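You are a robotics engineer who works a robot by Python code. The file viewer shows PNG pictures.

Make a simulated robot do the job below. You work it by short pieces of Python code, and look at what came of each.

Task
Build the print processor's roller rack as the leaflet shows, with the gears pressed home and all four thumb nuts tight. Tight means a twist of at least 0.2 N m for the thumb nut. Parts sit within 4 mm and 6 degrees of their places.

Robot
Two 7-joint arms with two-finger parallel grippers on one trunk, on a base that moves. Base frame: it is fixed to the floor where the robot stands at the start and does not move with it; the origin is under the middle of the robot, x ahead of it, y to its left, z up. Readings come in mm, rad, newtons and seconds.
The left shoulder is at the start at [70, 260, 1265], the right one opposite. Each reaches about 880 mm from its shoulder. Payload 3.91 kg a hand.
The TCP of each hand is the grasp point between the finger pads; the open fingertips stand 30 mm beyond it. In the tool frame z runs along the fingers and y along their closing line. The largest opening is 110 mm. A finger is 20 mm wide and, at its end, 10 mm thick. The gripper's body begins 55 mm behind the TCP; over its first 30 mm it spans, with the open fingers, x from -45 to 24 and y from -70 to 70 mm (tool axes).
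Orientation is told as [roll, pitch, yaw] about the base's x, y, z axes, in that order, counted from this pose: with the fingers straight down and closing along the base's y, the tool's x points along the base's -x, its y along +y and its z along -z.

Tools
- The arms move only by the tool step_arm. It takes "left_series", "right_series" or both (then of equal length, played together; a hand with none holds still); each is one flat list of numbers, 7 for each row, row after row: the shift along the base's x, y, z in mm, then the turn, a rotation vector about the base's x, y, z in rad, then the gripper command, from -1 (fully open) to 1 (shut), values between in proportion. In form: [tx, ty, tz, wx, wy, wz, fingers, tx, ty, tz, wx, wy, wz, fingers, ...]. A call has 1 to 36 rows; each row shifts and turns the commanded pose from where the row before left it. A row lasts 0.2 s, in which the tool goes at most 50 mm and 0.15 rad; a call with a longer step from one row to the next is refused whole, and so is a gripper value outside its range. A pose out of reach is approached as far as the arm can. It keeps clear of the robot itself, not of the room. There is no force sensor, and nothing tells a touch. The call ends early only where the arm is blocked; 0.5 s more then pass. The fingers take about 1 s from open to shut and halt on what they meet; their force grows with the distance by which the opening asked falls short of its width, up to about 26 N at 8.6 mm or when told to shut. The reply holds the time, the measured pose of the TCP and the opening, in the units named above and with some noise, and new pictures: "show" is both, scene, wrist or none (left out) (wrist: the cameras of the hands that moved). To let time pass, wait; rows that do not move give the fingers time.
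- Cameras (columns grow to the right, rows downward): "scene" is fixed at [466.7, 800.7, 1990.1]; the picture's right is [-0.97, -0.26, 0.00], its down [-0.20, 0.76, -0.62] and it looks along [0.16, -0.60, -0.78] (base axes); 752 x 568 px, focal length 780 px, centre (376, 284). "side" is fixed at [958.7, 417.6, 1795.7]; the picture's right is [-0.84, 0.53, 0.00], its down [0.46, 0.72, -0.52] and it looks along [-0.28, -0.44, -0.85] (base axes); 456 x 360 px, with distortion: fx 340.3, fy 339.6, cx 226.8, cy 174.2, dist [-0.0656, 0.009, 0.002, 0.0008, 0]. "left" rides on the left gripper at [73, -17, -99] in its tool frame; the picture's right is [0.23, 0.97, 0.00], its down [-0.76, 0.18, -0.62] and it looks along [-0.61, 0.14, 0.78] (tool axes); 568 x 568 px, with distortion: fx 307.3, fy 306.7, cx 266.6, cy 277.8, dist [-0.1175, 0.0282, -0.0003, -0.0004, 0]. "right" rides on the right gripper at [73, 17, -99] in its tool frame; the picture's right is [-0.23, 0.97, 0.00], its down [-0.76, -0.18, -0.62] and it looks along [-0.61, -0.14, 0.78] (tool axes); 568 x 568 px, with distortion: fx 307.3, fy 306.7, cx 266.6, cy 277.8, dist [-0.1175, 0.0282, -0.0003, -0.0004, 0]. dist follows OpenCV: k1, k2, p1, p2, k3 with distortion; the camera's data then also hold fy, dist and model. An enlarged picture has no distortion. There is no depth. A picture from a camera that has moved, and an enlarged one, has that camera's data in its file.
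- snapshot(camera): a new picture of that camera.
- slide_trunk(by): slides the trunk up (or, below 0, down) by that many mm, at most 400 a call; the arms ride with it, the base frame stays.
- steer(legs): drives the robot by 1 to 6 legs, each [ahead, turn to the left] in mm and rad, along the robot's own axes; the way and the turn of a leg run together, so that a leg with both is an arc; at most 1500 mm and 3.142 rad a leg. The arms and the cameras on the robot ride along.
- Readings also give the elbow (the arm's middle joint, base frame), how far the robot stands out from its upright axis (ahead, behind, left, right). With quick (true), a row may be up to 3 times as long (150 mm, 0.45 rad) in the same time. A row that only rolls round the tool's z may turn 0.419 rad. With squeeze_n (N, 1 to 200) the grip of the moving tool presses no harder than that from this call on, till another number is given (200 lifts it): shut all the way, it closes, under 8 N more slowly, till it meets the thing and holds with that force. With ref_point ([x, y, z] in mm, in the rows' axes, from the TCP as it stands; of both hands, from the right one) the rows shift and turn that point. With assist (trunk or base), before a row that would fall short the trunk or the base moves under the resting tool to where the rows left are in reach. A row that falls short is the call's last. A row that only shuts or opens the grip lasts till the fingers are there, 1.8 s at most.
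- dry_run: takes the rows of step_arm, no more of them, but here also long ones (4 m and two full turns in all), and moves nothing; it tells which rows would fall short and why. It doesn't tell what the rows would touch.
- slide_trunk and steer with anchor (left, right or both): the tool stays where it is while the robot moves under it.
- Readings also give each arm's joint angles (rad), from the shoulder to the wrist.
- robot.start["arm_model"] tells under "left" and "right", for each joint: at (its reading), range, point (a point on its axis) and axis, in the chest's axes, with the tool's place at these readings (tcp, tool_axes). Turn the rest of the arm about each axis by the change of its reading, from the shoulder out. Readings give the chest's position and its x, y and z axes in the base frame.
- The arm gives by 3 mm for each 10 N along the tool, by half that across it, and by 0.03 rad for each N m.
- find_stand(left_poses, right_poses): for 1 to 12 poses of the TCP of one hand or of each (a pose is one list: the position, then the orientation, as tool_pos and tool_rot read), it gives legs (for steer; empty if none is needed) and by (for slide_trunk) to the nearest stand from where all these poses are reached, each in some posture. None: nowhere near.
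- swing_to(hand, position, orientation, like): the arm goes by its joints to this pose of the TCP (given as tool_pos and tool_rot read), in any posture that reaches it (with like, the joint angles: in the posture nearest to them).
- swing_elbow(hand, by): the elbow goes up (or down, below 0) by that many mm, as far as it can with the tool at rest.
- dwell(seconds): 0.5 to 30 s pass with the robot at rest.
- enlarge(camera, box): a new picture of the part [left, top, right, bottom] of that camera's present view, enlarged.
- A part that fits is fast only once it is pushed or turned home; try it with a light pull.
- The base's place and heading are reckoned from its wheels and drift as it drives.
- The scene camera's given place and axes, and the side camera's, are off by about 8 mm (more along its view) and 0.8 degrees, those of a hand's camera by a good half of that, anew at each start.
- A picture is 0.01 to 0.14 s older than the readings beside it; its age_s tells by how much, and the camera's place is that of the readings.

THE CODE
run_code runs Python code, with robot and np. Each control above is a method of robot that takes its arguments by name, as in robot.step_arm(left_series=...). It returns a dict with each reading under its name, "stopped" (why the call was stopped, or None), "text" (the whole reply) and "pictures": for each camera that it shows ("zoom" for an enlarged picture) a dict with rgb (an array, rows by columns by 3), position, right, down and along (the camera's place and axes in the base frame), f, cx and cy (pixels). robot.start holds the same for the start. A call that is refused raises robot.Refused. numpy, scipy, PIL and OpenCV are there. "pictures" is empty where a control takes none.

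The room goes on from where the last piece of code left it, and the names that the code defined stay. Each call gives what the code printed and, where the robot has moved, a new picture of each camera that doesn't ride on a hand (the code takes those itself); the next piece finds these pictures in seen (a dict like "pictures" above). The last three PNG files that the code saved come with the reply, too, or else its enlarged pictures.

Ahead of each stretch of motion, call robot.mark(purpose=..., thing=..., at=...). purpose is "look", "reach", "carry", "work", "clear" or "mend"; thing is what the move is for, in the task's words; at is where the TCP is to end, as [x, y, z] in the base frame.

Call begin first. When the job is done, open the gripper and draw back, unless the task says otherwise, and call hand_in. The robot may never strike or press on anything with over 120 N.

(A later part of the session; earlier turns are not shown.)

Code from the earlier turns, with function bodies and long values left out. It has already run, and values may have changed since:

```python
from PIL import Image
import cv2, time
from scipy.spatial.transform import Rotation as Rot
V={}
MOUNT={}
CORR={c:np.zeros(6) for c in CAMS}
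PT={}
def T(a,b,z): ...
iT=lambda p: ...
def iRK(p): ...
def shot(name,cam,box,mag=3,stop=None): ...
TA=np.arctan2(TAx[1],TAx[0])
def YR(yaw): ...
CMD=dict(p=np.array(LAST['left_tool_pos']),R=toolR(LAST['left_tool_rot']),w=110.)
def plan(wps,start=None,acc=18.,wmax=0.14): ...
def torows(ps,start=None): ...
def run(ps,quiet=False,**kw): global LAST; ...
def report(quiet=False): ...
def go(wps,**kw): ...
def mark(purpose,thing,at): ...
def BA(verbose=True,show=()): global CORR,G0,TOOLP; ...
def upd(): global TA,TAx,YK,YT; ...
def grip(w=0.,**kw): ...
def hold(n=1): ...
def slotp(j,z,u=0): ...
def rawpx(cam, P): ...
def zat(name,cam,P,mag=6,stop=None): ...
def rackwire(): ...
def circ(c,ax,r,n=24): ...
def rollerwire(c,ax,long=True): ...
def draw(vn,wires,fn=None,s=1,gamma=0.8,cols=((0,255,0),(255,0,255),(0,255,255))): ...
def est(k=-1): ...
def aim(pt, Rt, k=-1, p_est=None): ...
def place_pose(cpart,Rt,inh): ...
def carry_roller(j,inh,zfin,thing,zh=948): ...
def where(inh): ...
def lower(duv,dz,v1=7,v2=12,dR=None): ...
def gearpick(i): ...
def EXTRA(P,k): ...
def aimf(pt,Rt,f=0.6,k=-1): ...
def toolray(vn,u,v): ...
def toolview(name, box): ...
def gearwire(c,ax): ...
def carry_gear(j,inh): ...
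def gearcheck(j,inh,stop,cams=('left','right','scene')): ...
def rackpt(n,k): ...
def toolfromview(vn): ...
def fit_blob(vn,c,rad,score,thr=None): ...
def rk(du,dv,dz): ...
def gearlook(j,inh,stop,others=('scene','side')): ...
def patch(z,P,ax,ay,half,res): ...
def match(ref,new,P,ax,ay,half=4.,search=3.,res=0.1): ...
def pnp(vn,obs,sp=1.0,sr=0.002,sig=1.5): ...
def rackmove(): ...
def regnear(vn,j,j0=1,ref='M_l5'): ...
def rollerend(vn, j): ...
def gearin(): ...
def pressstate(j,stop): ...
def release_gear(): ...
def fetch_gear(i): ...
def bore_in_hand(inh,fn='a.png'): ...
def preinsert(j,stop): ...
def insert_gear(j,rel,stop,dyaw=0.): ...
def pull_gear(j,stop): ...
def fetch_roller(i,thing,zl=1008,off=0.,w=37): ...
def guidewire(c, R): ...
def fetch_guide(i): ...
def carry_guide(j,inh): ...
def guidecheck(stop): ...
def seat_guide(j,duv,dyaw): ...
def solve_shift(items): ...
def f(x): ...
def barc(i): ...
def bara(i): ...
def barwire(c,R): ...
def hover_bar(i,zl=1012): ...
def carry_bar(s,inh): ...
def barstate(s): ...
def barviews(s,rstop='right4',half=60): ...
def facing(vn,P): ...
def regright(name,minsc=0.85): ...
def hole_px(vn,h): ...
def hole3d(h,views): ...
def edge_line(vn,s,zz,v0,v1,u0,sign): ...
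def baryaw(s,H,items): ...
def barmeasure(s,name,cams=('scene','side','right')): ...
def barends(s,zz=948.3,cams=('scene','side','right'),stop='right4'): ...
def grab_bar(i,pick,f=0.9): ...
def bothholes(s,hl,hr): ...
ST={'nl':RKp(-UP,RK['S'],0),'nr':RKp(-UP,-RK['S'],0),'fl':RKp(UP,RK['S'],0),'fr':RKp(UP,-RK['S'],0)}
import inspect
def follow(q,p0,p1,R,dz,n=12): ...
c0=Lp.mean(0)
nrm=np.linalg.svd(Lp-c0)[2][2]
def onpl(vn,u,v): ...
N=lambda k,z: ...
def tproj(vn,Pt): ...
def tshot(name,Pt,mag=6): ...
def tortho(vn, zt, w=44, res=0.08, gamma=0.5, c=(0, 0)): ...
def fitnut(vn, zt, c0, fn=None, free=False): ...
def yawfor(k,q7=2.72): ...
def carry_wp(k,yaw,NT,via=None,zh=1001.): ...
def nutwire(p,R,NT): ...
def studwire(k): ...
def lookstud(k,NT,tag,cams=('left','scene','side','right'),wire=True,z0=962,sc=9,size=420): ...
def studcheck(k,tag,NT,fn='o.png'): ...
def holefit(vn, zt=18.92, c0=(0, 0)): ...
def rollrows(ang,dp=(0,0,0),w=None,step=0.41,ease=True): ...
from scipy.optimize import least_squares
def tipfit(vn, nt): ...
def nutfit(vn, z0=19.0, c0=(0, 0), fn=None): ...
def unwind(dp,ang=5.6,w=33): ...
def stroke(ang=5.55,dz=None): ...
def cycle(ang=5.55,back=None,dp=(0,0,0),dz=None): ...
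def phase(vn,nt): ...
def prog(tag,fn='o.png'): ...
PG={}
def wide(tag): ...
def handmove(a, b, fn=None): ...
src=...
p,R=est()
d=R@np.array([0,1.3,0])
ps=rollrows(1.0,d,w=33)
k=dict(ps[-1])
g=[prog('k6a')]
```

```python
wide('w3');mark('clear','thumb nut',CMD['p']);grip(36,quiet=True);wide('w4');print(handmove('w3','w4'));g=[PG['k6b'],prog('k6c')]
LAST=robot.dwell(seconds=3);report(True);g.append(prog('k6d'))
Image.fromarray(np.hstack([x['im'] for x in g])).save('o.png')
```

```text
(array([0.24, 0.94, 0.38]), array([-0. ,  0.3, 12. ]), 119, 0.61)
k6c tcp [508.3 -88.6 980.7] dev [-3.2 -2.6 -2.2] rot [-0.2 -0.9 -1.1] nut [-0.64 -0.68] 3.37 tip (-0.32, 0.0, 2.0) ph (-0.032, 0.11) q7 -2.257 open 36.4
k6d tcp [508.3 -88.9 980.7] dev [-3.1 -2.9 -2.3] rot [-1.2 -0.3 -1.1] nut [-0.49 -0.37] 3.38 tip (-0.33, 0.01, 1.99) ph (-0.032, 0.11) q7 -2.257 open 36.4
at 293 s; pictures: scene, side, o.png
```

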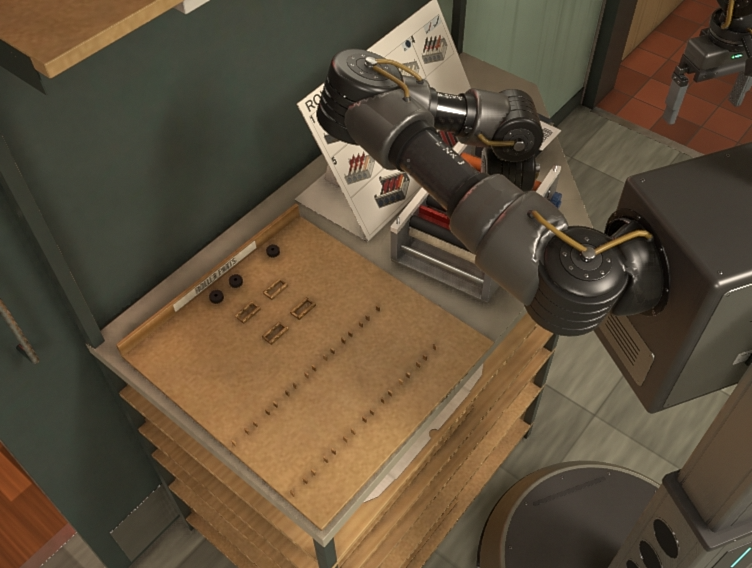

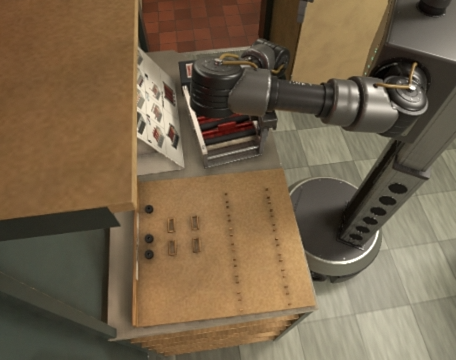

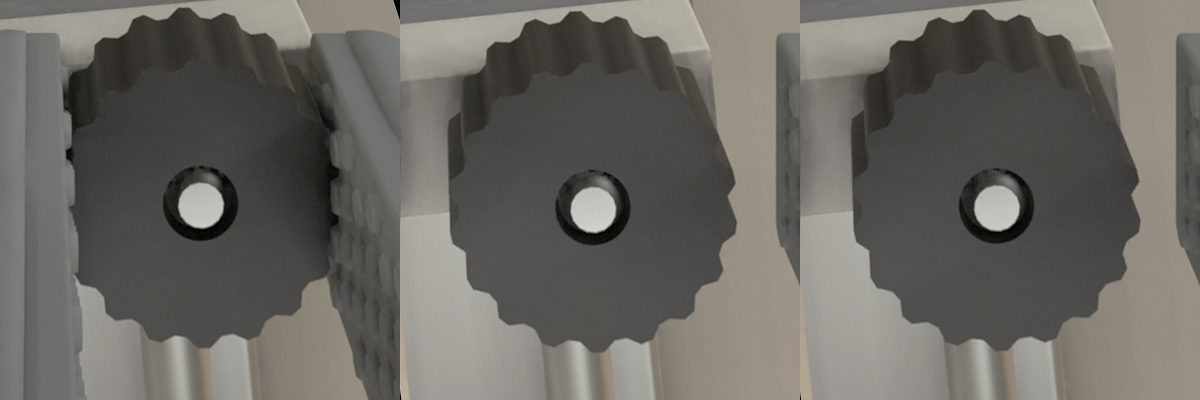

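```python
PHSRC=inspect.getsource(phase).replace('90-54,90+54','90-50,90+50').replace('1j*20*a','1j*18*(a-np.pi/2)').replace('np.angle(c)/20','np.angle(c)/18');exec(PHSRC)
for t in('k5a','k5b','k5c','k5d','k5e','k6a','k6b','k6c'): print(t,phase(t,PG[t]['nt']),end=' ')
def yawof(R): return np.arctan2(*(R@YR(0).T)[[1,0],0])
def yawnow():
    # unwrapped yaw, consistent with joint 7 (yaw TA gives q7 = 2..4 in this work space)
    y=yawof(CMD['R']);q7=LAST['left_joint angles'][6];return y+2*np.pi*np.round((TA+q7-3.0-y)/(2*np.pi))
def spinplan(wps,y0,y1,t0,t1,wmax=.39):
    # position path by plan(); the yaw runs from y0 to y1 between the fractions t0..t1 of the rows
    for v in np.arange(46,10,-2.):
        ps=plan([dict(k,v=min(k.get('v',46),v)) for k in wps]);n=len(ps);t=np.clip((np.arange(1,n+1)/n-t0)/(t1-t0),0,1)
        a=.18;s=np.where(t<a,t*t/(2*a),np.where(t>1-a,(1-a)-(1-t)**2/(2*a),t-a/2))/(1-a)
        y=y0+(y1-y0)*s
        if np.abs(np.diff(np.r_[y0,y])).max()<=wmax: break
    for k,yy in zip(ps,y): k['R']=YR(yy)
    return ps
def tonut(nk,via):
    a=CMD['p'].copy();a[2]=1022
    return spinplan([dict(p=a,r=20,v=30,w=38)]+via+[dict(p=N(nk,955),r=40),dict(p=N(nk,911)+[1.5,1.5,0],v=22)],yawnow(),TA,.08,.85)
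ps=tonut('N1',[dict(p=T(670,325,1015),r=90)]);print(yawnow(),len(ps));print([(*iT(k['p']).round(0).tolist(),round(float(yawof(k['R'])),1)) for k in ps])
print(robot.dry_run(left_series=torows(ps))['text'])
```

```text
k5a (-0.037, 0.21) k5b (-0.046, 0.21) k5c (-0.06, 0.21) k5d (-0.103, 0.18) k5e (-0.112, 0.18) k6a (-0.164, 0.21) k6b (-0.023, 0.21) k6c (-0.034, 0.21) -6.6570730720749465 26
[(500.0, 139.0, 994.0, -0.4), (501.0, 141.0, 1013.0, -0.4), (510.0, 151.0, 1021.0, -0.3), (525.0, 167.0, 1021.0, -0.2), (539.0, 183.0, 1020.0, 0.1), (554.0, 199.0, 1020.0, 0.4), (569.0, 215.0, 1019.0, 0.8), (584.0, 231.0, 1018.0, 1.2), (598.0, 247.0, 1018.0, 1.6), (613.0, 263.0, 1017.0, 1.9), (628.0, 277.0, 1016.0, 2.3), (644.0, 290.0, 1014.0, 2.7), (661.0, 300.0, 1012.0, 3.1), (679.0, 308.0, 1009.0, -2.8), (697.0, 315.0, 1005.0, -2.4), (716.0, 319.0, 1000.0, -2.1), (736.0, 321.0, 995.0, -1.7), (756.0, 321.0, 989.0, -1.3), (777.0, 320.0, 983.0, -0.9), (798.0, 319.0, 977.0, -0.7), (819.0, 318.0, 970.0, -0.5), (839.0, 317.0, 964.0, -0.4), (856.0, 317.0, 954.0, -0.4), (866.0, 317.0, 940.0, -0.4), (871.0, 318.0, 922.0, -0.4), (871.0, 318.0, 911.0, -0.4)]
every row is in reach
at 293 s; pictures: scene, side
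```

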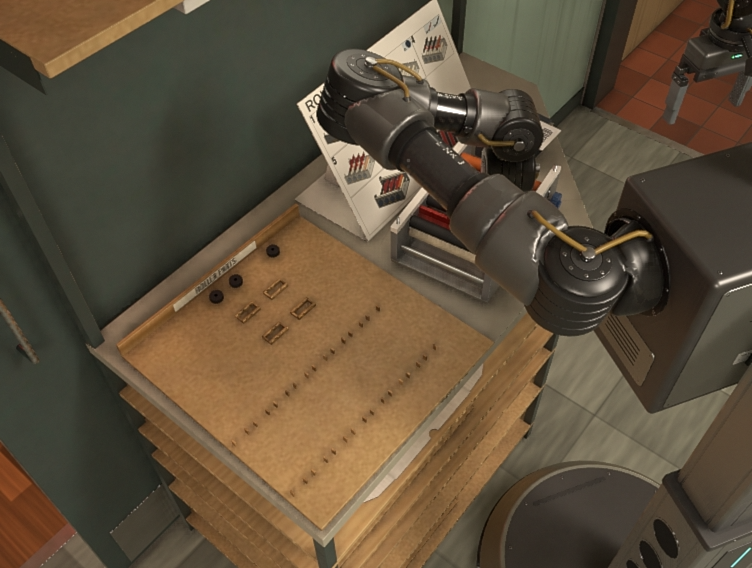

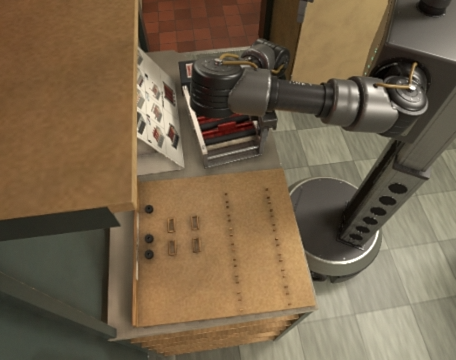

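```python
mark('clear','thumb nut',ps[1]['p'])
def seenut(nk,tag,fn='o.png'):
    p,R=est();Pt=R.T@(PT[nk]-p);tshot(tag,Pt,6 if Pt[2]>30 else 5);nt,rh=fitnut(tag,Pt[2],Pt[:2],fn);print(nk,'predicted',Pt,'seen',nt,round(float(rh),2),'tcp',p);return nt
mark('reach','thumb nut',ps[-1]['p'])
try:
    run(ps);nt=seenut('N1','n1a')
except robot.Refused as e: print('refused',e)
```

```text
refused row 5 steps farther than a row can; nothing moved
at 293 s; pictures: scene, side
```

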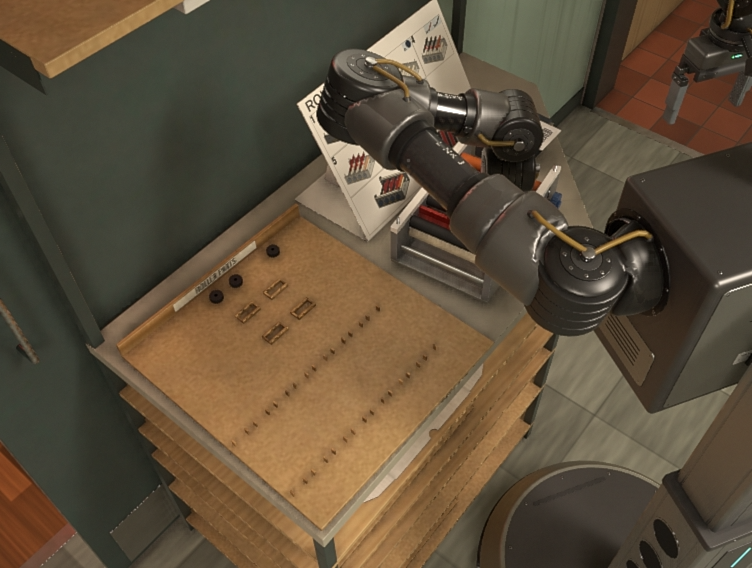

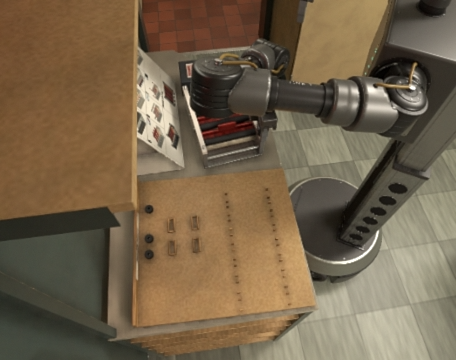

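```python
YP=TA-0.25
def tonut(nk,via,zt=1024):
    a=CMD['p'].copy();a[2]=zt
    return spinplan([dict(p=a,r=14,v=22,w=38)]+via+[dict(p=N(nk,958),r=36),dict(p=N(nk,912)+[1.5,1.5,0],v=18)],yawnow(),YP,.1,.86,wmax=.36)
ps=tonut('N1',[dict(p=T(670,330,1015),r=90)]);print(len(ps),[iT(k['p']).round(0).tolist() for k in ps[:4]+ps[-5:]])
mark('reach','thumb nut',ps[-1]['p'])
run(ps,quick=True);nt=seenut('N1','n1a')
```

```text
27 [[500.0, 139.0, 994.0], [500.0, 140.0, 1014.0], [508.0, 149.0, 1024.0], [522.0, 165.0, 1023.0], [849.0, 318.0, 963.0], [862.0, 317.0, 951.0], [869.0, 317.0, 938.0], [871.0, 318.0, 922.0], [871.0, 318.0, 912.0]]
t 298.6 cmd [923.79 -82.05 912.  ] read-cmd [-2.69 -2.45 -0.5 ] [-3.6  0.4  0.5] cam-cmd [-3.36 -2.31 -0.79] [-0.7  3.3  1.4] open 37.1 
  q [1.517, 0.696, -2.023, 0.789, -1.182, 0.307, 1.997] elbow [755.5, 72.6, 1250.1] chest [144.2, 100.6, 1279.7]
N1 predicted [-0.62  1.76 39.53] seen [-1.57  1.33 39.53] 2.66 tcp [920.77 -84.43 911.35]
at 299 s; pictures: scene, side, o.png
```

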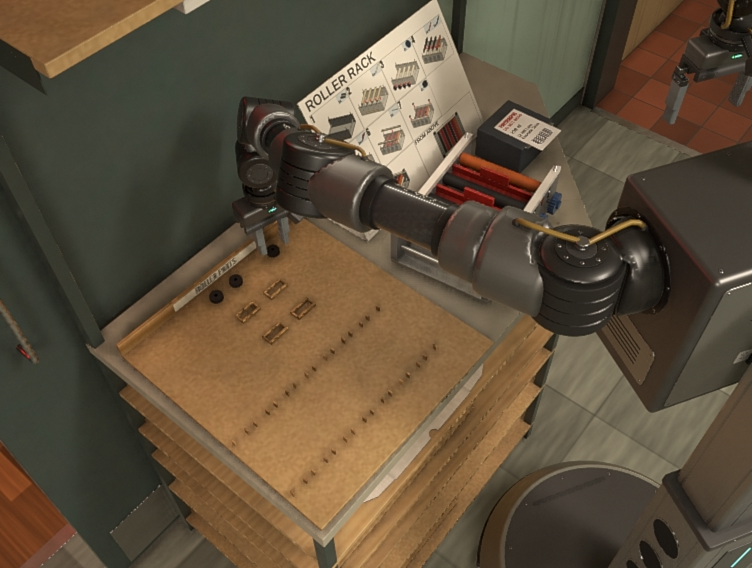

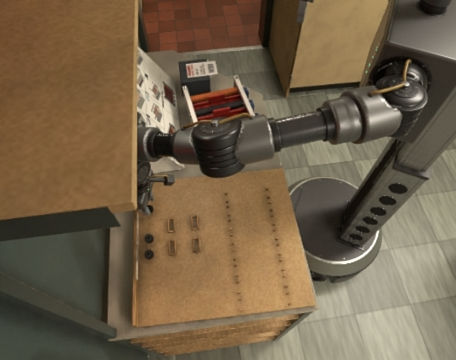

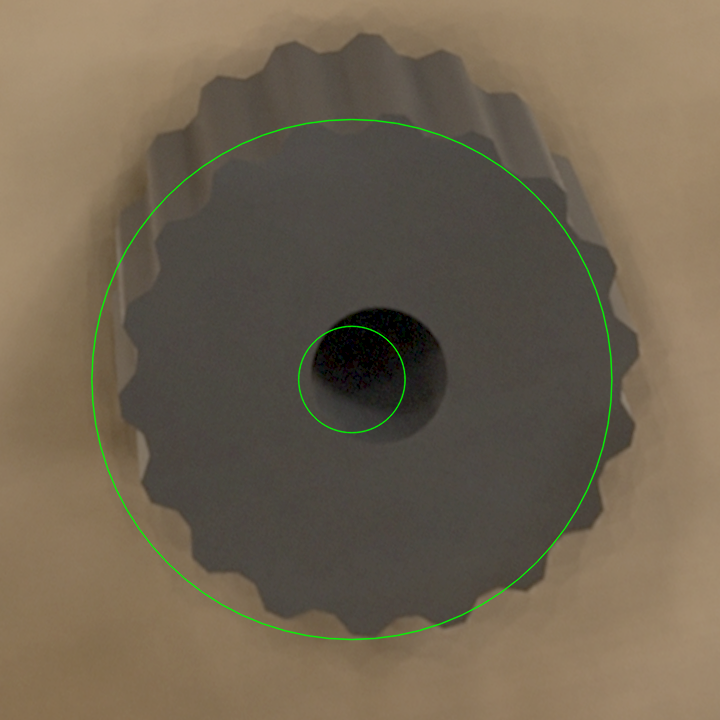

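```python
def rimfit(vn,zt,c0,fn=None):
    # hole rim (r 3.4) by edge strength, any polarity
    res=.05;im=tortho(vn,zt,36,res,.5,c0);n=im.shape[0];g=cv2.GaussianBlur(im.astype(np.float32),(0,0),2.)
    gx,gy=cv2.Sobel(g,-1,1,0)/8,cv2.Sobel(g,-1,0,1)/8;a=np.linspace(0,2*np.pi,72,endpoint=False);best=(-1,)
    def sc(cx,cy,r_):
        X=(n/2+(cx+r_*np.cos(a))/res)[None].astype(np.float32);Y=(n/2+(cy+r_*np.sin(a))/res)[None].astype(np.float32)
        d=cv2.remap(gx,X,Y,cv2.INTER_LINEAR)[0]*np.cos(a)[:,None]+cv2.remap(gy,X,Y,cv2.INTER_LINEAR)[0]*np.sin(a)[:,None]
        return np.sqrt(np.linalg.norm(d,axis=1)).mean()
    for cx in np.arange(-3,3,.1):
        for cy in np.arange(-3,3,.1):
            s=sc(cx,cy,3.39)
            if s>best[0]: best=(s,cx,cy)
    from scipy.optimize import minimize
    x=minimize(lambda x:-sc(*x),[best[1],best[2],3.39],method='Nelder-Mead',options=dict(initial_simplex=np.array([best[1],best[2],3.39])+.05*np.r_[np.zeros((1,3)),np.eye(3)])).x
    for r_ in (x[2],13): cv2.circle(im,(int((n/2+x[0]/res)*16),int((n/2+x[1]/res)*16)),int(r_/res*16),(0,255,0),1,cv2.LINE_AA,4)
    if fn: Image.fromarray(im).resize((480,480)).save(fn)
    return np.array([c0[0]-x[1],c0[1]+x[0],zt]),x[2]
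def seenut(nk,tag,fn='o.png'):
    p,R=est();Pt=R.T@(PT[nk]-p);tshot(tag,Pt,6 if Pt[2]>30 else 5);nt,rh=rimfit(tag,Pt[2],Pt[:2],fn);print(nk,'predicted',Pt,'seen',nt,round(float(rh),2),'tcp',p);return nt
def downonto(nk,nt,tag):
    p,R=est();d=R@np.array([nt[0],nt[1],0.]);d[2]=0
    tp=CMD['p']+d*0.85;tp[2]=891.0-(p[2]-CMD['p'][2]);mark('reach','thumb nut',tp)
    go([dict(p=np.r_[tp[:2],CMD['p'][2]-8],v=8,r=3),dict(p=tp,v=8)]);return seenut(nk,tag)
nt=seenut('N1','n1a','o1.png')
assert np.linalg.norm(nt[:2]-[-1.32,2.71])<.9
nt=downonto('N1',nt,'n1b')
```

```text
N1 predicted [-0.62  1.76 39.53] seen [-1.38  2.7  39.53] 3.38 tcp [920.77 -84.43 911.35]
t 299.7 cmd [926.15 -81.03 891.65] read-cmd [-4.75 -1.87 -2.05] [-2.3  1.9  0.5] cam-cmd [-4.18 -2.37 -1.94] [-0.2  5.9  1.6] open 37.1 
  q [1.47, 0.67, -2.03, 0.724, -1.148, 0.328, 1.977] elbow [748.4, 65.5, 1234.4] chest [144.3, 100.4, 1279.7]
N1 predicted [-0.76  0.13 17.83] seen [ 0.51  0.56 17.83] 3.34 tcp [921.69 -83.15 889.65]
at 300 s; pictures: scene, side, o1.png, o.png
```

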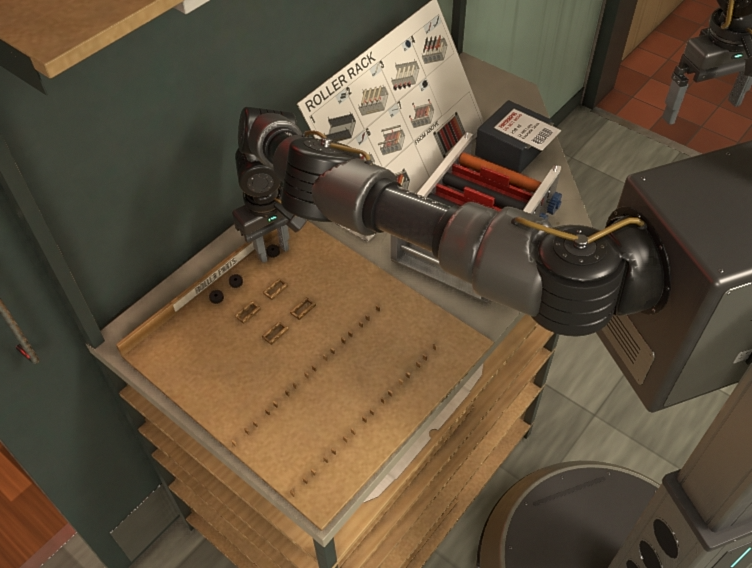

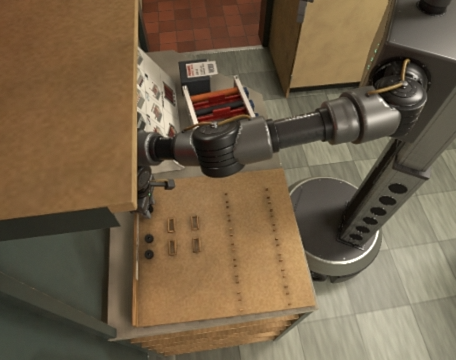

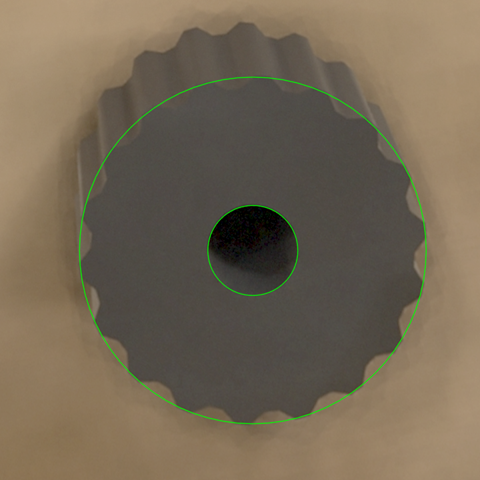

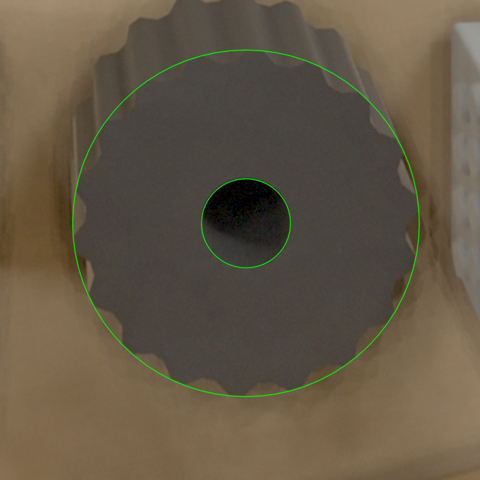

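```python
def takenut(nk,tag):
    grip(0,quiet=True);p,R=est();zt=(R.T@(PT[nk]-p))[2];tshot(tag,[0,0,19],5);nt,rh=rimfit(tag,zt,(0,0),'o1.png');print('gripped',nt,round(float(rh),2),'open',LAST['left_opening']);return nt
def carry(k,NT,via,zh=1002.):
    yaw,q=yawfor(k,2.74);R=YR(yaw);tp=ST[k]-R@np.array([NT[0],NT[1],0])+[1.5,2.3,0];tp[2]=zh
    a=CMD['p'].copy();a[2]=965
    wp=[dict(p=a,r=40,v=32)]+via+[dict(p=tp+[0,0,17],r=15),dict(p=tp,v=10)]
    ps=spinplan(wp,yawnow(),yaw,.15,.85,wmax=.14);print(k,'yaw',yaw,q,len(ps),[iT(x['p']).round(0).tolist() for x in ps]);t=robot.dry_run(left_series=torows(ps))['text'];print(t)
    return ps,t
NT=takenut('N1','n1c')
assert 22<LAST['left_opening']<26 and np.linalg.norm(NT[:2])<1.5
ps,t=carry('nr',NT,[dict(p=T(680,300,1020),r=90)])
if t.startswith('every'):
    mark('carry','thumb nut',ps[-1]['p']);run(ps)
    p,R=est();print('nut bottom - stud tip',p+R@(NT+[0,0,13.3])-ST['nr']-[0,0,963.2])
    lookstud('nr',NT,'r1',cams=('scene','side','right'));Image.open('o.png').save('o2.png');S=studcheck('nr','r1t',NT)
```

```text
gripped [ 0.7  -0.1  17.63] 3.35 open 24.2
nr yaw -1.2459335112818015 [ 1.75 -0.14 -1.99  1.31 -1.18  0.29 -2.74] 20 [[873.0, 320.0, 903.0], [873.0, 320.0, 930.0], [864.0, 319.0, 956.0], [838.0, 316.0, 975.0], [794.0, 312.0, 988.0], [750.0, 306.0, 1000.0], [713.0, 293.0, 1010.0], [683.0, 270.0, 1016.0], [662.0, 236.0, 1019.0], [646.0, 194.0, 1020.0], [633.0, 150.0, 1020.0], [619.0, 107.0, 1020.0], [605.0, 63.0, 1019.0], [591.0, 19.0, 1019.0], [577.0, -25.0, 1019.0], [563.0, -68.0, 1019.0], [552.0, -106.0, 1019.0], [546.0, -124.0, 1016.0], [545.0, -128.0, 1010.0], [544.0, -129.0, 1002.0]]
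every row is in reach
t 305.0 cmd [ 438.26 -347.63 1002.  ] read-cmd [-2.26 -1.17 -1.5 ] [-2.5  1.3  2.9] cam-cmd [-2.53 -2.84 -1.88] [-0.5  0.4  2.1] open 24.1 
  q [1.752, -0.124, -1.939, 1.312, -1.234, 0.271, 2.726] elbow [548.3, -148.4, 1327.1] chest [144.5, 101.0, 1273.8]
nut bottom - stud tip [-0.92  0.25  6.18]
stud foot predicted in tool [ 0.19  0.72 51.31] nut [ 0.7  -0.1  17.63]
at 305 s; pictures: scene, side, o1.png, o2.png, o.png
```

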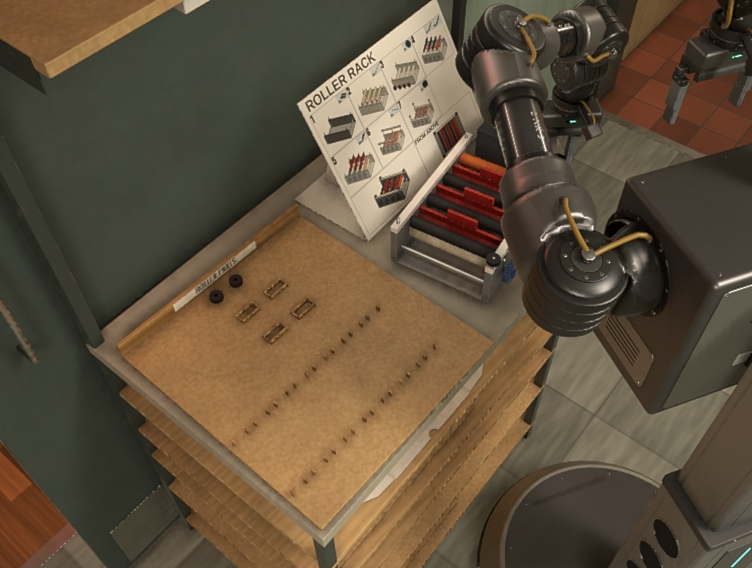

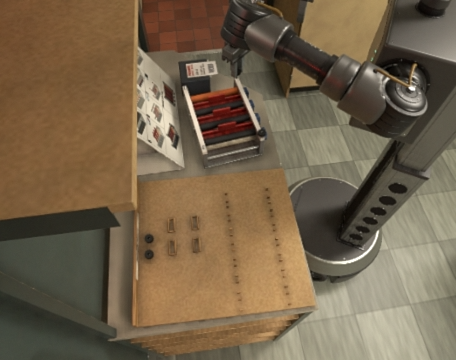

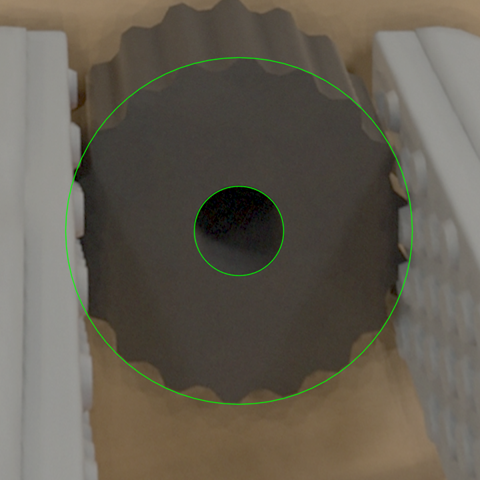

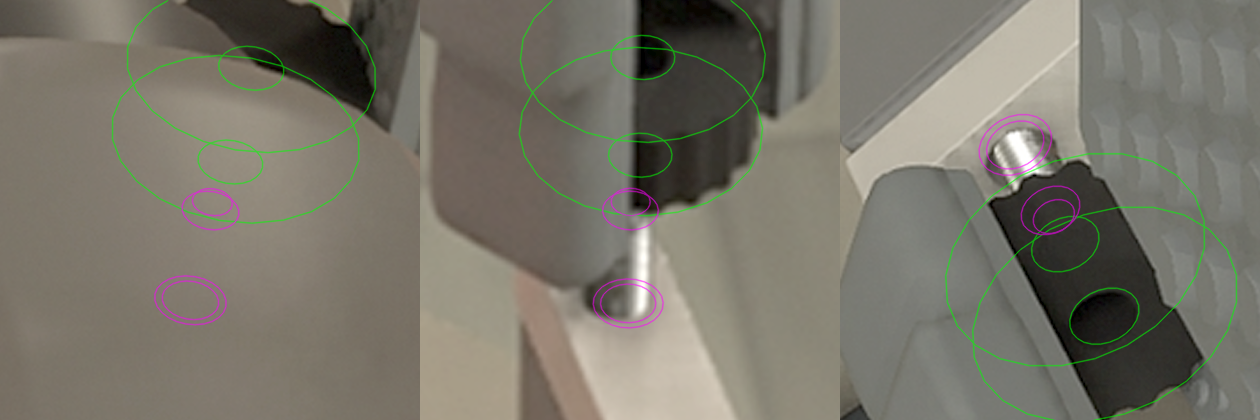

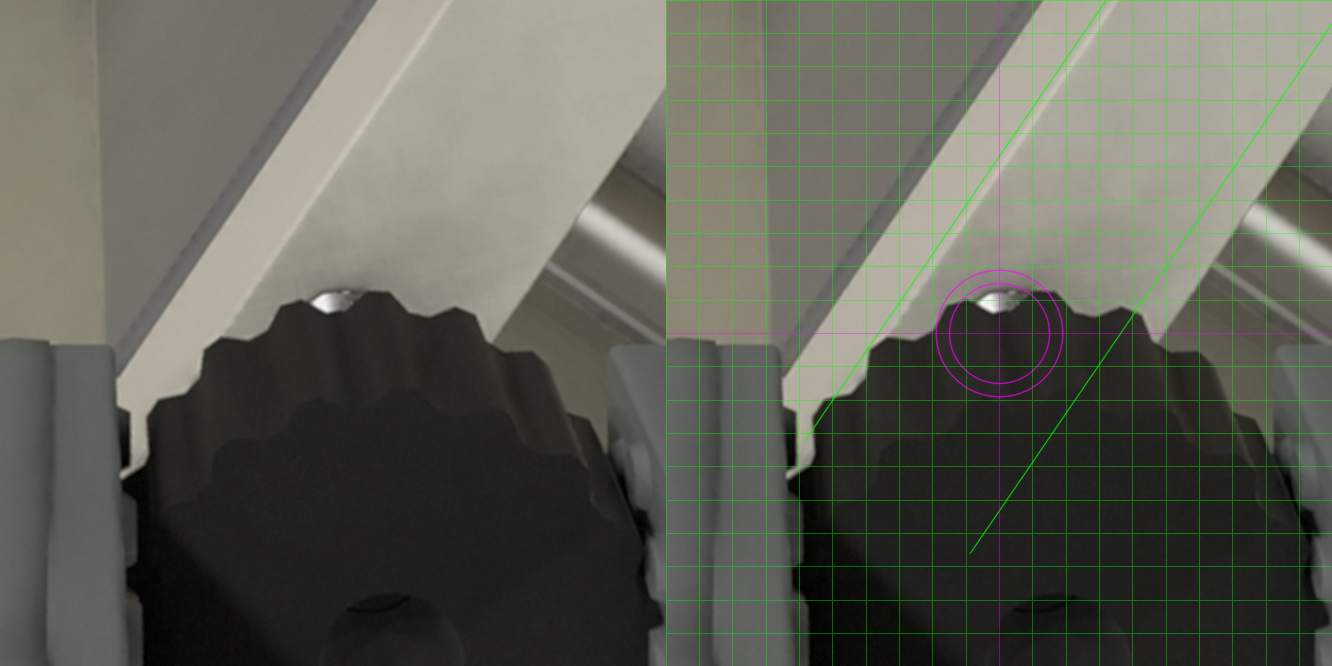

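```python
def seat(NT,corr,tag,push=1.3):
    p,R=est();d=R@np.array([corr[0],corr[1],0]);d[2]=0
    zc=986.5-18.92+NT[2];tp=CMD['p']+d;tp[2]=zc-(p[2]-CMD['p'][2])-push;mark('carry','thumb nut',tp)
    go([dict(p=CMD['p']+d-[0,0,3.5],v=2.5),dict(p=tp,v=2.5)]);return prog(tag)
g=seat(NT,(-.55,.6),'r2')
```

```text
t 306.6 cmd [ 439.   -347.96  985.6 ] read-cmd [-1.6  -1.24 -0.1 ] [-2.2  0.3  2.9] cam-cmd [-3.13 -2.37 -0.25] [-0.9  0.   3.9] open 23.7 
  q [1.73, -0.133, -1.972, 1.299, -1.201, 0.262, 2.726] elbow [547.2, -148.0, 1321.3] chest [144.0, 100.5, 1277.2]
r2 tcp [ 436.6 -349.8  985.4] dev [-2.4 -1.8 -0.2] rot [-1.5  0.2  3.4] nut [ 0.85 -0.13] 2.76 tip (2.63, 0.14, 1.83) ph (0.001, 0.11) q7 2.726 open 23.7
at 307 s; pictures: scene, side, o.png
```

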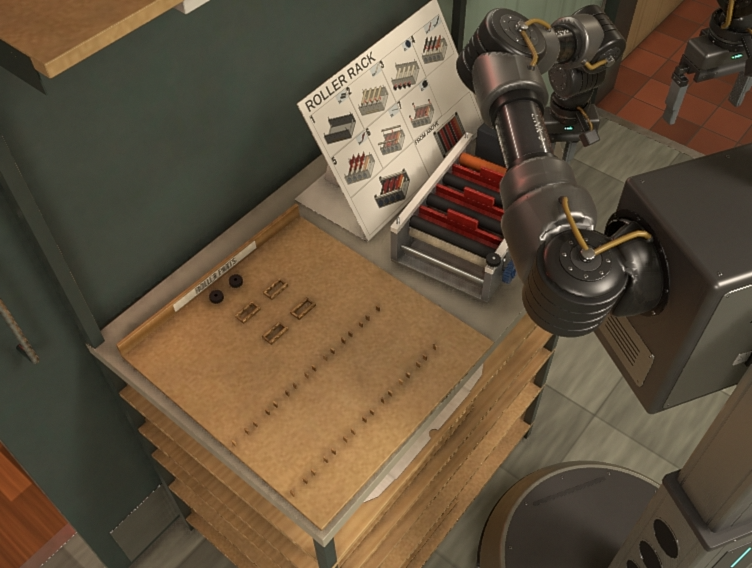

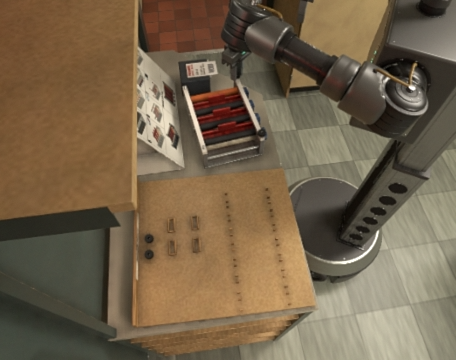

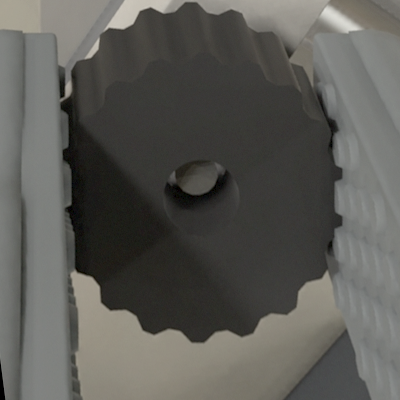

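```python
def tipfit2(vn,nt,lo=-1.2,hi=5.):
    # depth of the stud's flat tip (r 2.0) under the nut's top, along the nut's axis, by edge strength
    z=V[vn];g=cv2.GaussianBlur((255*(z['rgb'].mean(2)/255.)**.6).astype(np.float32),(0,0),1.2);a=np.radians(np.arange(0,360,5.));ts=np.arange(lo,hi,.02);sc=[]
    for t in ts:
        u=np.c_[np.cos(a),np.sin(a),0*a];c=nt+[0,0,t]
        vis=np.linalg.norm(((c+2.1*u)+(np.array([73,-17,-99.])-(c+2.1*u))*max(t,0)/(99+c[2]))[:,:2]-nt[:2],axis=1)<3.25
        v=[cv2.remap(g,*tproj(vn,c+r_*u).T[:,None].astype(np.float32),cv2.INTER_LINEAR)[0] for r_ in(1.88,2.12)]
        sc.append(np.sqrt(np.clip(v[0]-v[1],0,None))[vis].sum()/max(vis.sum(),36))
    i=int(np.argmax(sc));return round(float(ts[i]),2),round(float(sc[i]),1)
for t in('h4t','h5t','h6t','k2','k3','k4','k5a','k5b','k5c','k5d','k6c','r2'):
    nt,rh=rimfit(t,18.92,(0,0));print(t,nt[:2].round(2),round(rh,2),tipfit2(t,nt),end=' | ')
def prog(tag,fn='o.png'):
    p,R=est();tshot(tag,[0,0,19],6);nt,rh=rimfit(tag,18.92,(0,0));tf=tipfit2(tag,nt)
    e=Rot.from_matrix(R@CMD['R'].T).as_rotvec()*1000;ph=phase(tag,nt)
    print(tag,'tcp',p.round(1),'dev',(p-CMD['p']).round(1),'rot',e.round(1),'nut',nt[:2].round(2),round(float(rh),2),'tip',tf,'ph',ph,'q7',LAST['left_joint angles'][6],'open',LAST['left_opening'])
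    im=tortho(tag,18.92,36,.09,.6)
    if fn: Image.fromarray(im).save(fn)
    PG[tag]=dict(p=p,e=e,nt=nt,rh=rh,tip=tf[0],ph=ph,im=im)
    return PG[tag]
print()
ps=rollrows(-5.55,(0,0,-0.8));mark('work','thumb nut',ps[-1]['p']);run(ps,quiet=True);g=prog('r3')
```

```text
h4t [-0.17 -0.02] 3.38 (3.66, 8.1) | h5t [-0.18 -0.01] 3.37 (2.7, 10.0) | h6t [0.21 0.24] 3.41 (2.8, 9.5) | k2 [-0.22  0.17] 3.38 (2.1, 10.1) | k3 [-0.73  0.28] 3.43 (1.2, 9.5) | k4 [-0.53  0.28] 3.43 (0.28, 8.9) | k5a [0.16 0.15] 3.4 (0.3, 9.9) | k5b [0.2  0.15] 3.41 (-0.04, 10.4) | k5c [0.1  0.15] 3.4 (-0.22, 7.3) | k5d [-0.25  0.18] 3.41 (-0.36, 8.9) | k6c [-0.63 -0.68] 3.38 (-0.38, 9.8) | r2 [0.21 0.07] 3.44 (3.76, 5.4) | 
r3 tcp [ 437.  -349.1  985.2] dev [-2.  -1.2  0.4] rot [-1.5 -0.8  1.1] nut [0.14 0.11] 3.41 tip (2.8, 8.5) ph (-0.059, 0.2) q7 -2.641 open 23.2
at 310 s; pictures: scene, side, o.png
```

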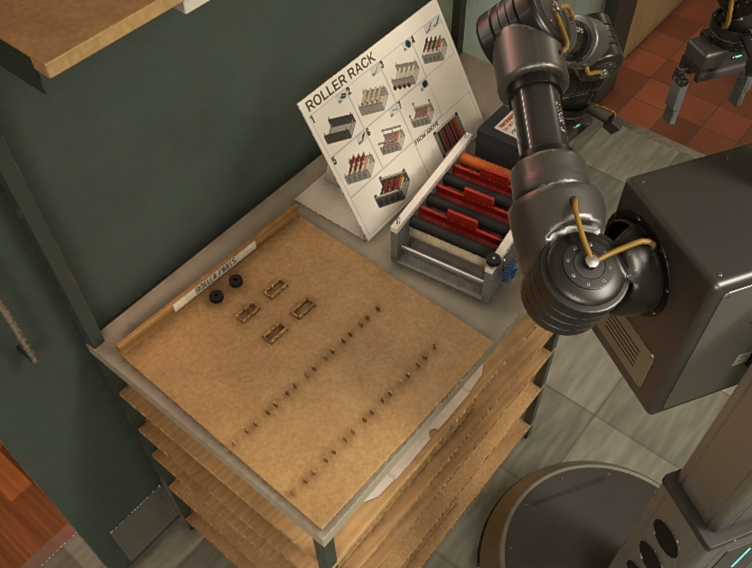

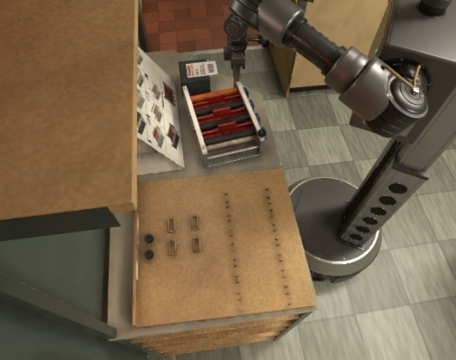

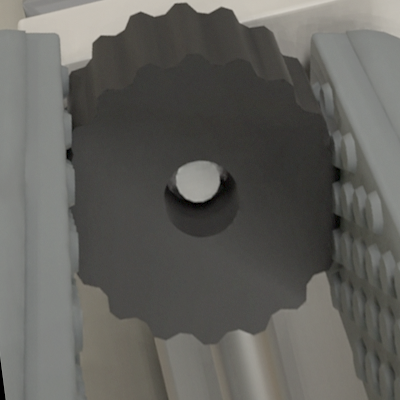

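```python
def docycle(tag,dp=(0,0,0),ang=5.55,back=5.55):
    ps=cycle(ang,back,dp);mark('work','thumb nut',ps[-1]['p']);r=run(ps,quiet=True);assert not r['stopped'];return prog(tag)
def recentre(g,f=.5):
    # keep the finger ends about 2.5 mm over the nut's foot, and the hand on the stud's axis
    dz=float(np.clip(963.2+g['tip']+19.6-g['p'][2],-1.5,1.5))*.8
    return np.array([0,0,dz if abs(dz)>.4 else 0.])
gs=[docycle('r4',(0,0,2.3))]
for t in('r5','r6'):
    assert gs[-1]['tip']>.9 and np.linalg.norm(gs[-1]['nt'][:2])<2
    gs.append(docycle(t,recentre(gs[-1])))
Image.fromarray(np.hstack([x['im'] for x in gs])).save('o.png')
```

```text
r4 tcp [ 437.4 -349.3  985.3] dev [-1.6 -1.4 -0.9] rot [ 1.9 -3.1 -7.3] nut [ 1.58 -0.  ] 3.37 tip (2.06, 7.7) ph (-0.143, 0.19) q7 -2.656 open 23.2
r5 tcp [ 437.7 -349.8  983.5] dev [-1.3 -1.9 -1.8] rot [ 2.1  0.  -4.1] nut [0.65 0.13] 3.42 tip (1.08, 7.1) ph (0.12, 0.21) q7 -2.676 open 23.3
r6 tcp [ 436.7 -349.2  983.6] dev [-2.3 -1.3 -0.8] rot [-1.4  1.  -2.2] nut [0.2  0.09] 3.4 tip (0.24, 7.5) ph (0.039, 0.21) q7 -2.653 open 23.2
at 333 s; pictures: scene, side, o.png
```

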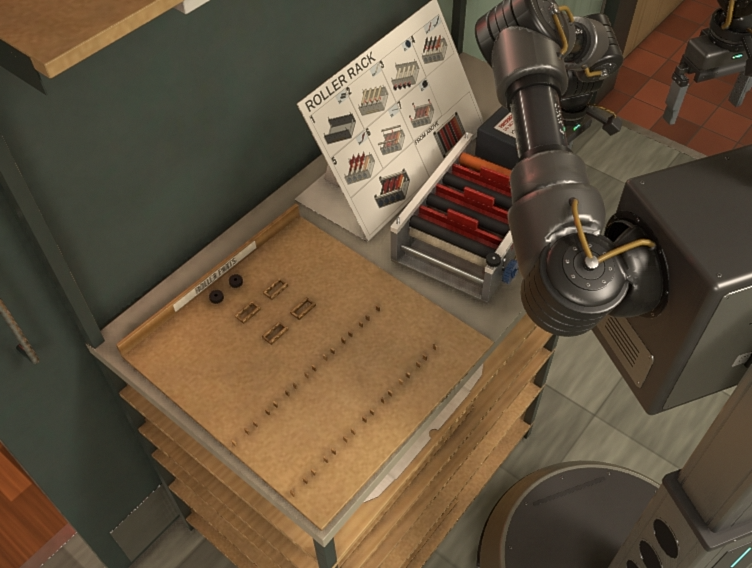

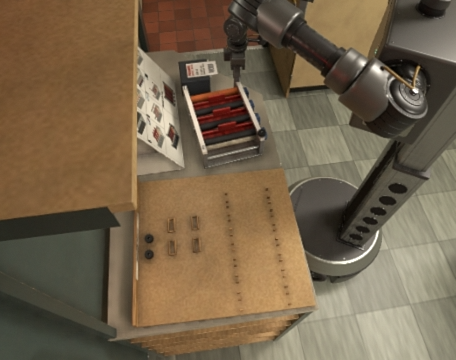

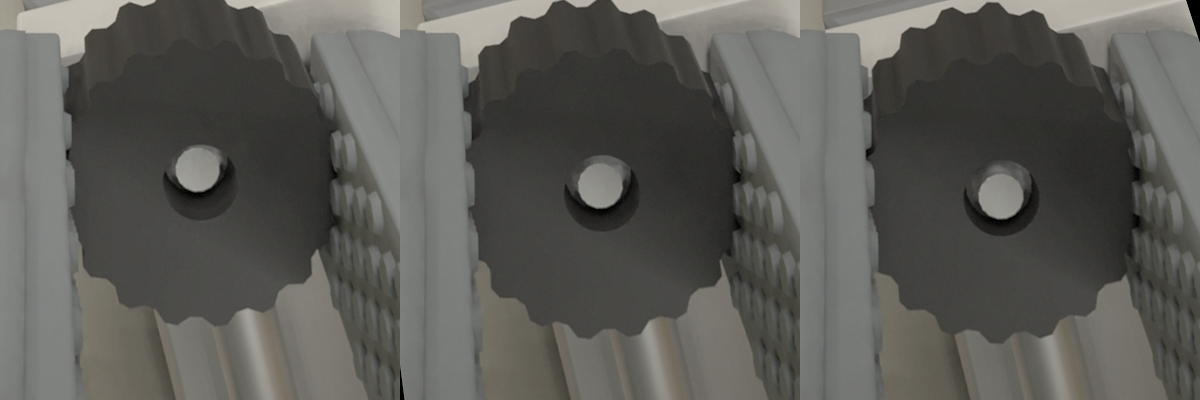

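```python
PER=2*np.pi/18
def wrapp(x): return (x+PER/2)%PER-PER/2
def laststroke(tag,g0,first=3.9):
    gs=[docycle(tag+'a',recentre(g0),ang=first)];left=5.62-first;i=0
    while left>.45:
        i+=1;run(rollrows(-.5,ease=False),quiet=True);gs.append(prog(tag+'abcde'[i]));left-=.5
        slip=(-(gs[-1]['ph'][0]-gs[-2]['ph'][0])+.03)%PER-.03
        print('   slip (mod 0.349) %.3f; a full slip reads 0.151'%slip)
        if slip>.1 and gs[-1]['e'][2]>5: break
    Image.fromarray(np.hstack([x['im'] for x in gs])).save('o.png');return gs
gs=laststroke('r7',gs[-1])
```

```text
r7a tcp [ 436.6 -349.3  981. ] dev [-2.4 -1.3 -2.3] rot [ 1.8 -3.1  3.5] nut [-0.25  0.19] 3.41 tip (-0.24, 6.6) ph (-0.069, 0.12) q7 -1.051 open 23.2
r7b tcp [ 436.7 -349.4  980.7] dev [-2.3 -1.4 -2.6] rot [3.2 0.3 1.5] nut [-0.44  0.21] 3.41 tip (-0.28, 8.7) ph (-0.085, 0.11) q7 -1.567 open 23.2
   slip (mod 0.349) 0.016; a full slip reads 0.151
r7c tcp [ 436.  -349.8  981.7] dev [-3.  -1.8 -1.7] rot [ 4.8 -2.2  2.4] nut [-0.56  0.24] 3.4 tip (-0.28, 9.4) ph (-0.097, 0.11) q7 -2.053 open 23.2
   slip (mod 0.349) 0.012; a full slip reads 0.151
r7d tcp [ 436.8 -350.3  980.7] dev [-2.2 -2.3 -2.7] rot [ 0.2 -1.5  8. ] nut [-0.63  0.2 ] 3.37 tip (-0.22, 8.5) ph (-0.111, 0.2) q7 -2.517 open 23.2
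   slip (mod 0.349) 0.014; a full slip reads 0.151
at 343 s; pictures: scene, side, o.png
```

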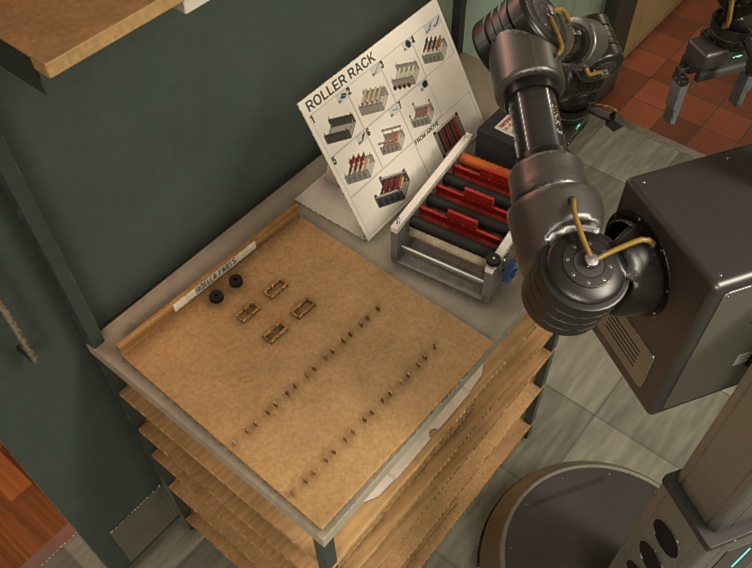

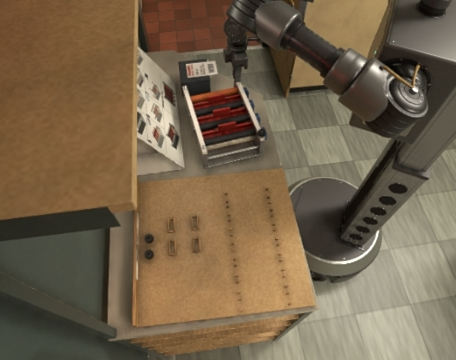

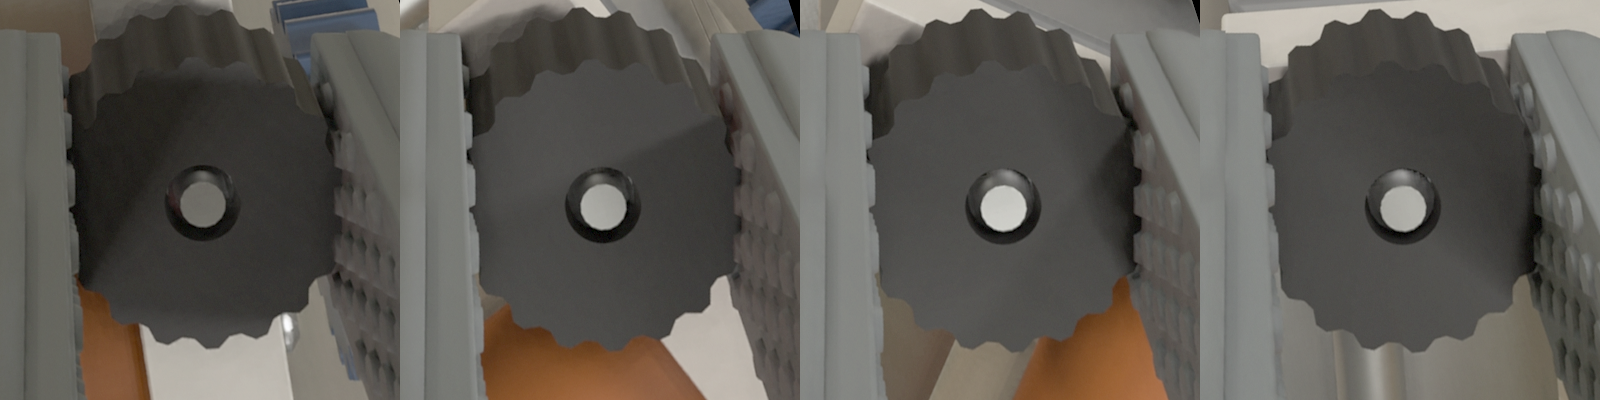

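```python
print(LAST['left joints allow a turn about the tool\'s z of'])
run(rollrows(-.3,ease=False),quiet=True);g1=prog('r7e')
def letgo(tag,w=36):
    wide(tag+'1');mark('clear','thumb nut',CMD['p']);grip(w,quiet=True);wide(tag+'2');t,wv,n,e=handmove(tag+'1',tag+'2','o2.png')
    p,R=est();sh=np.array(LAST['left_elbow']);print('spring-back',t,wv,n,e);return prog(tag+'3')
g2=letgo('r8');Image.fromarray(np.hstack([g1['im'],g2['im']])).save('o.png')
```

```text
[0.698, -5.76]
r7e tcp [ 435.9 -350.   981.2] dev [-3.1 -2.  -2.2] rot [1.7 0.3 2.9] nut [-0.66  0.23] 3.36 tip (-0.24, 6.6) ph (-0.112, 0.2) q7 -2.78 open 23.2
spring-back [-0.41 -1.73 -1.27] [ 1.2 -1.6  6.2] 108 0.28
r83 tcp [ 436.6 -350.5  982.2] dev [-2.4 -2.6 -1.1] rot [2.6 1.3 0. ] nut [0.41 1.65] 3.35 tip (-0.28, 7.1) ph (-0.111, 0.18) q7 -2.786 open 36.4
at 344 s; pictures: scene, side, o2.png, o.png
```

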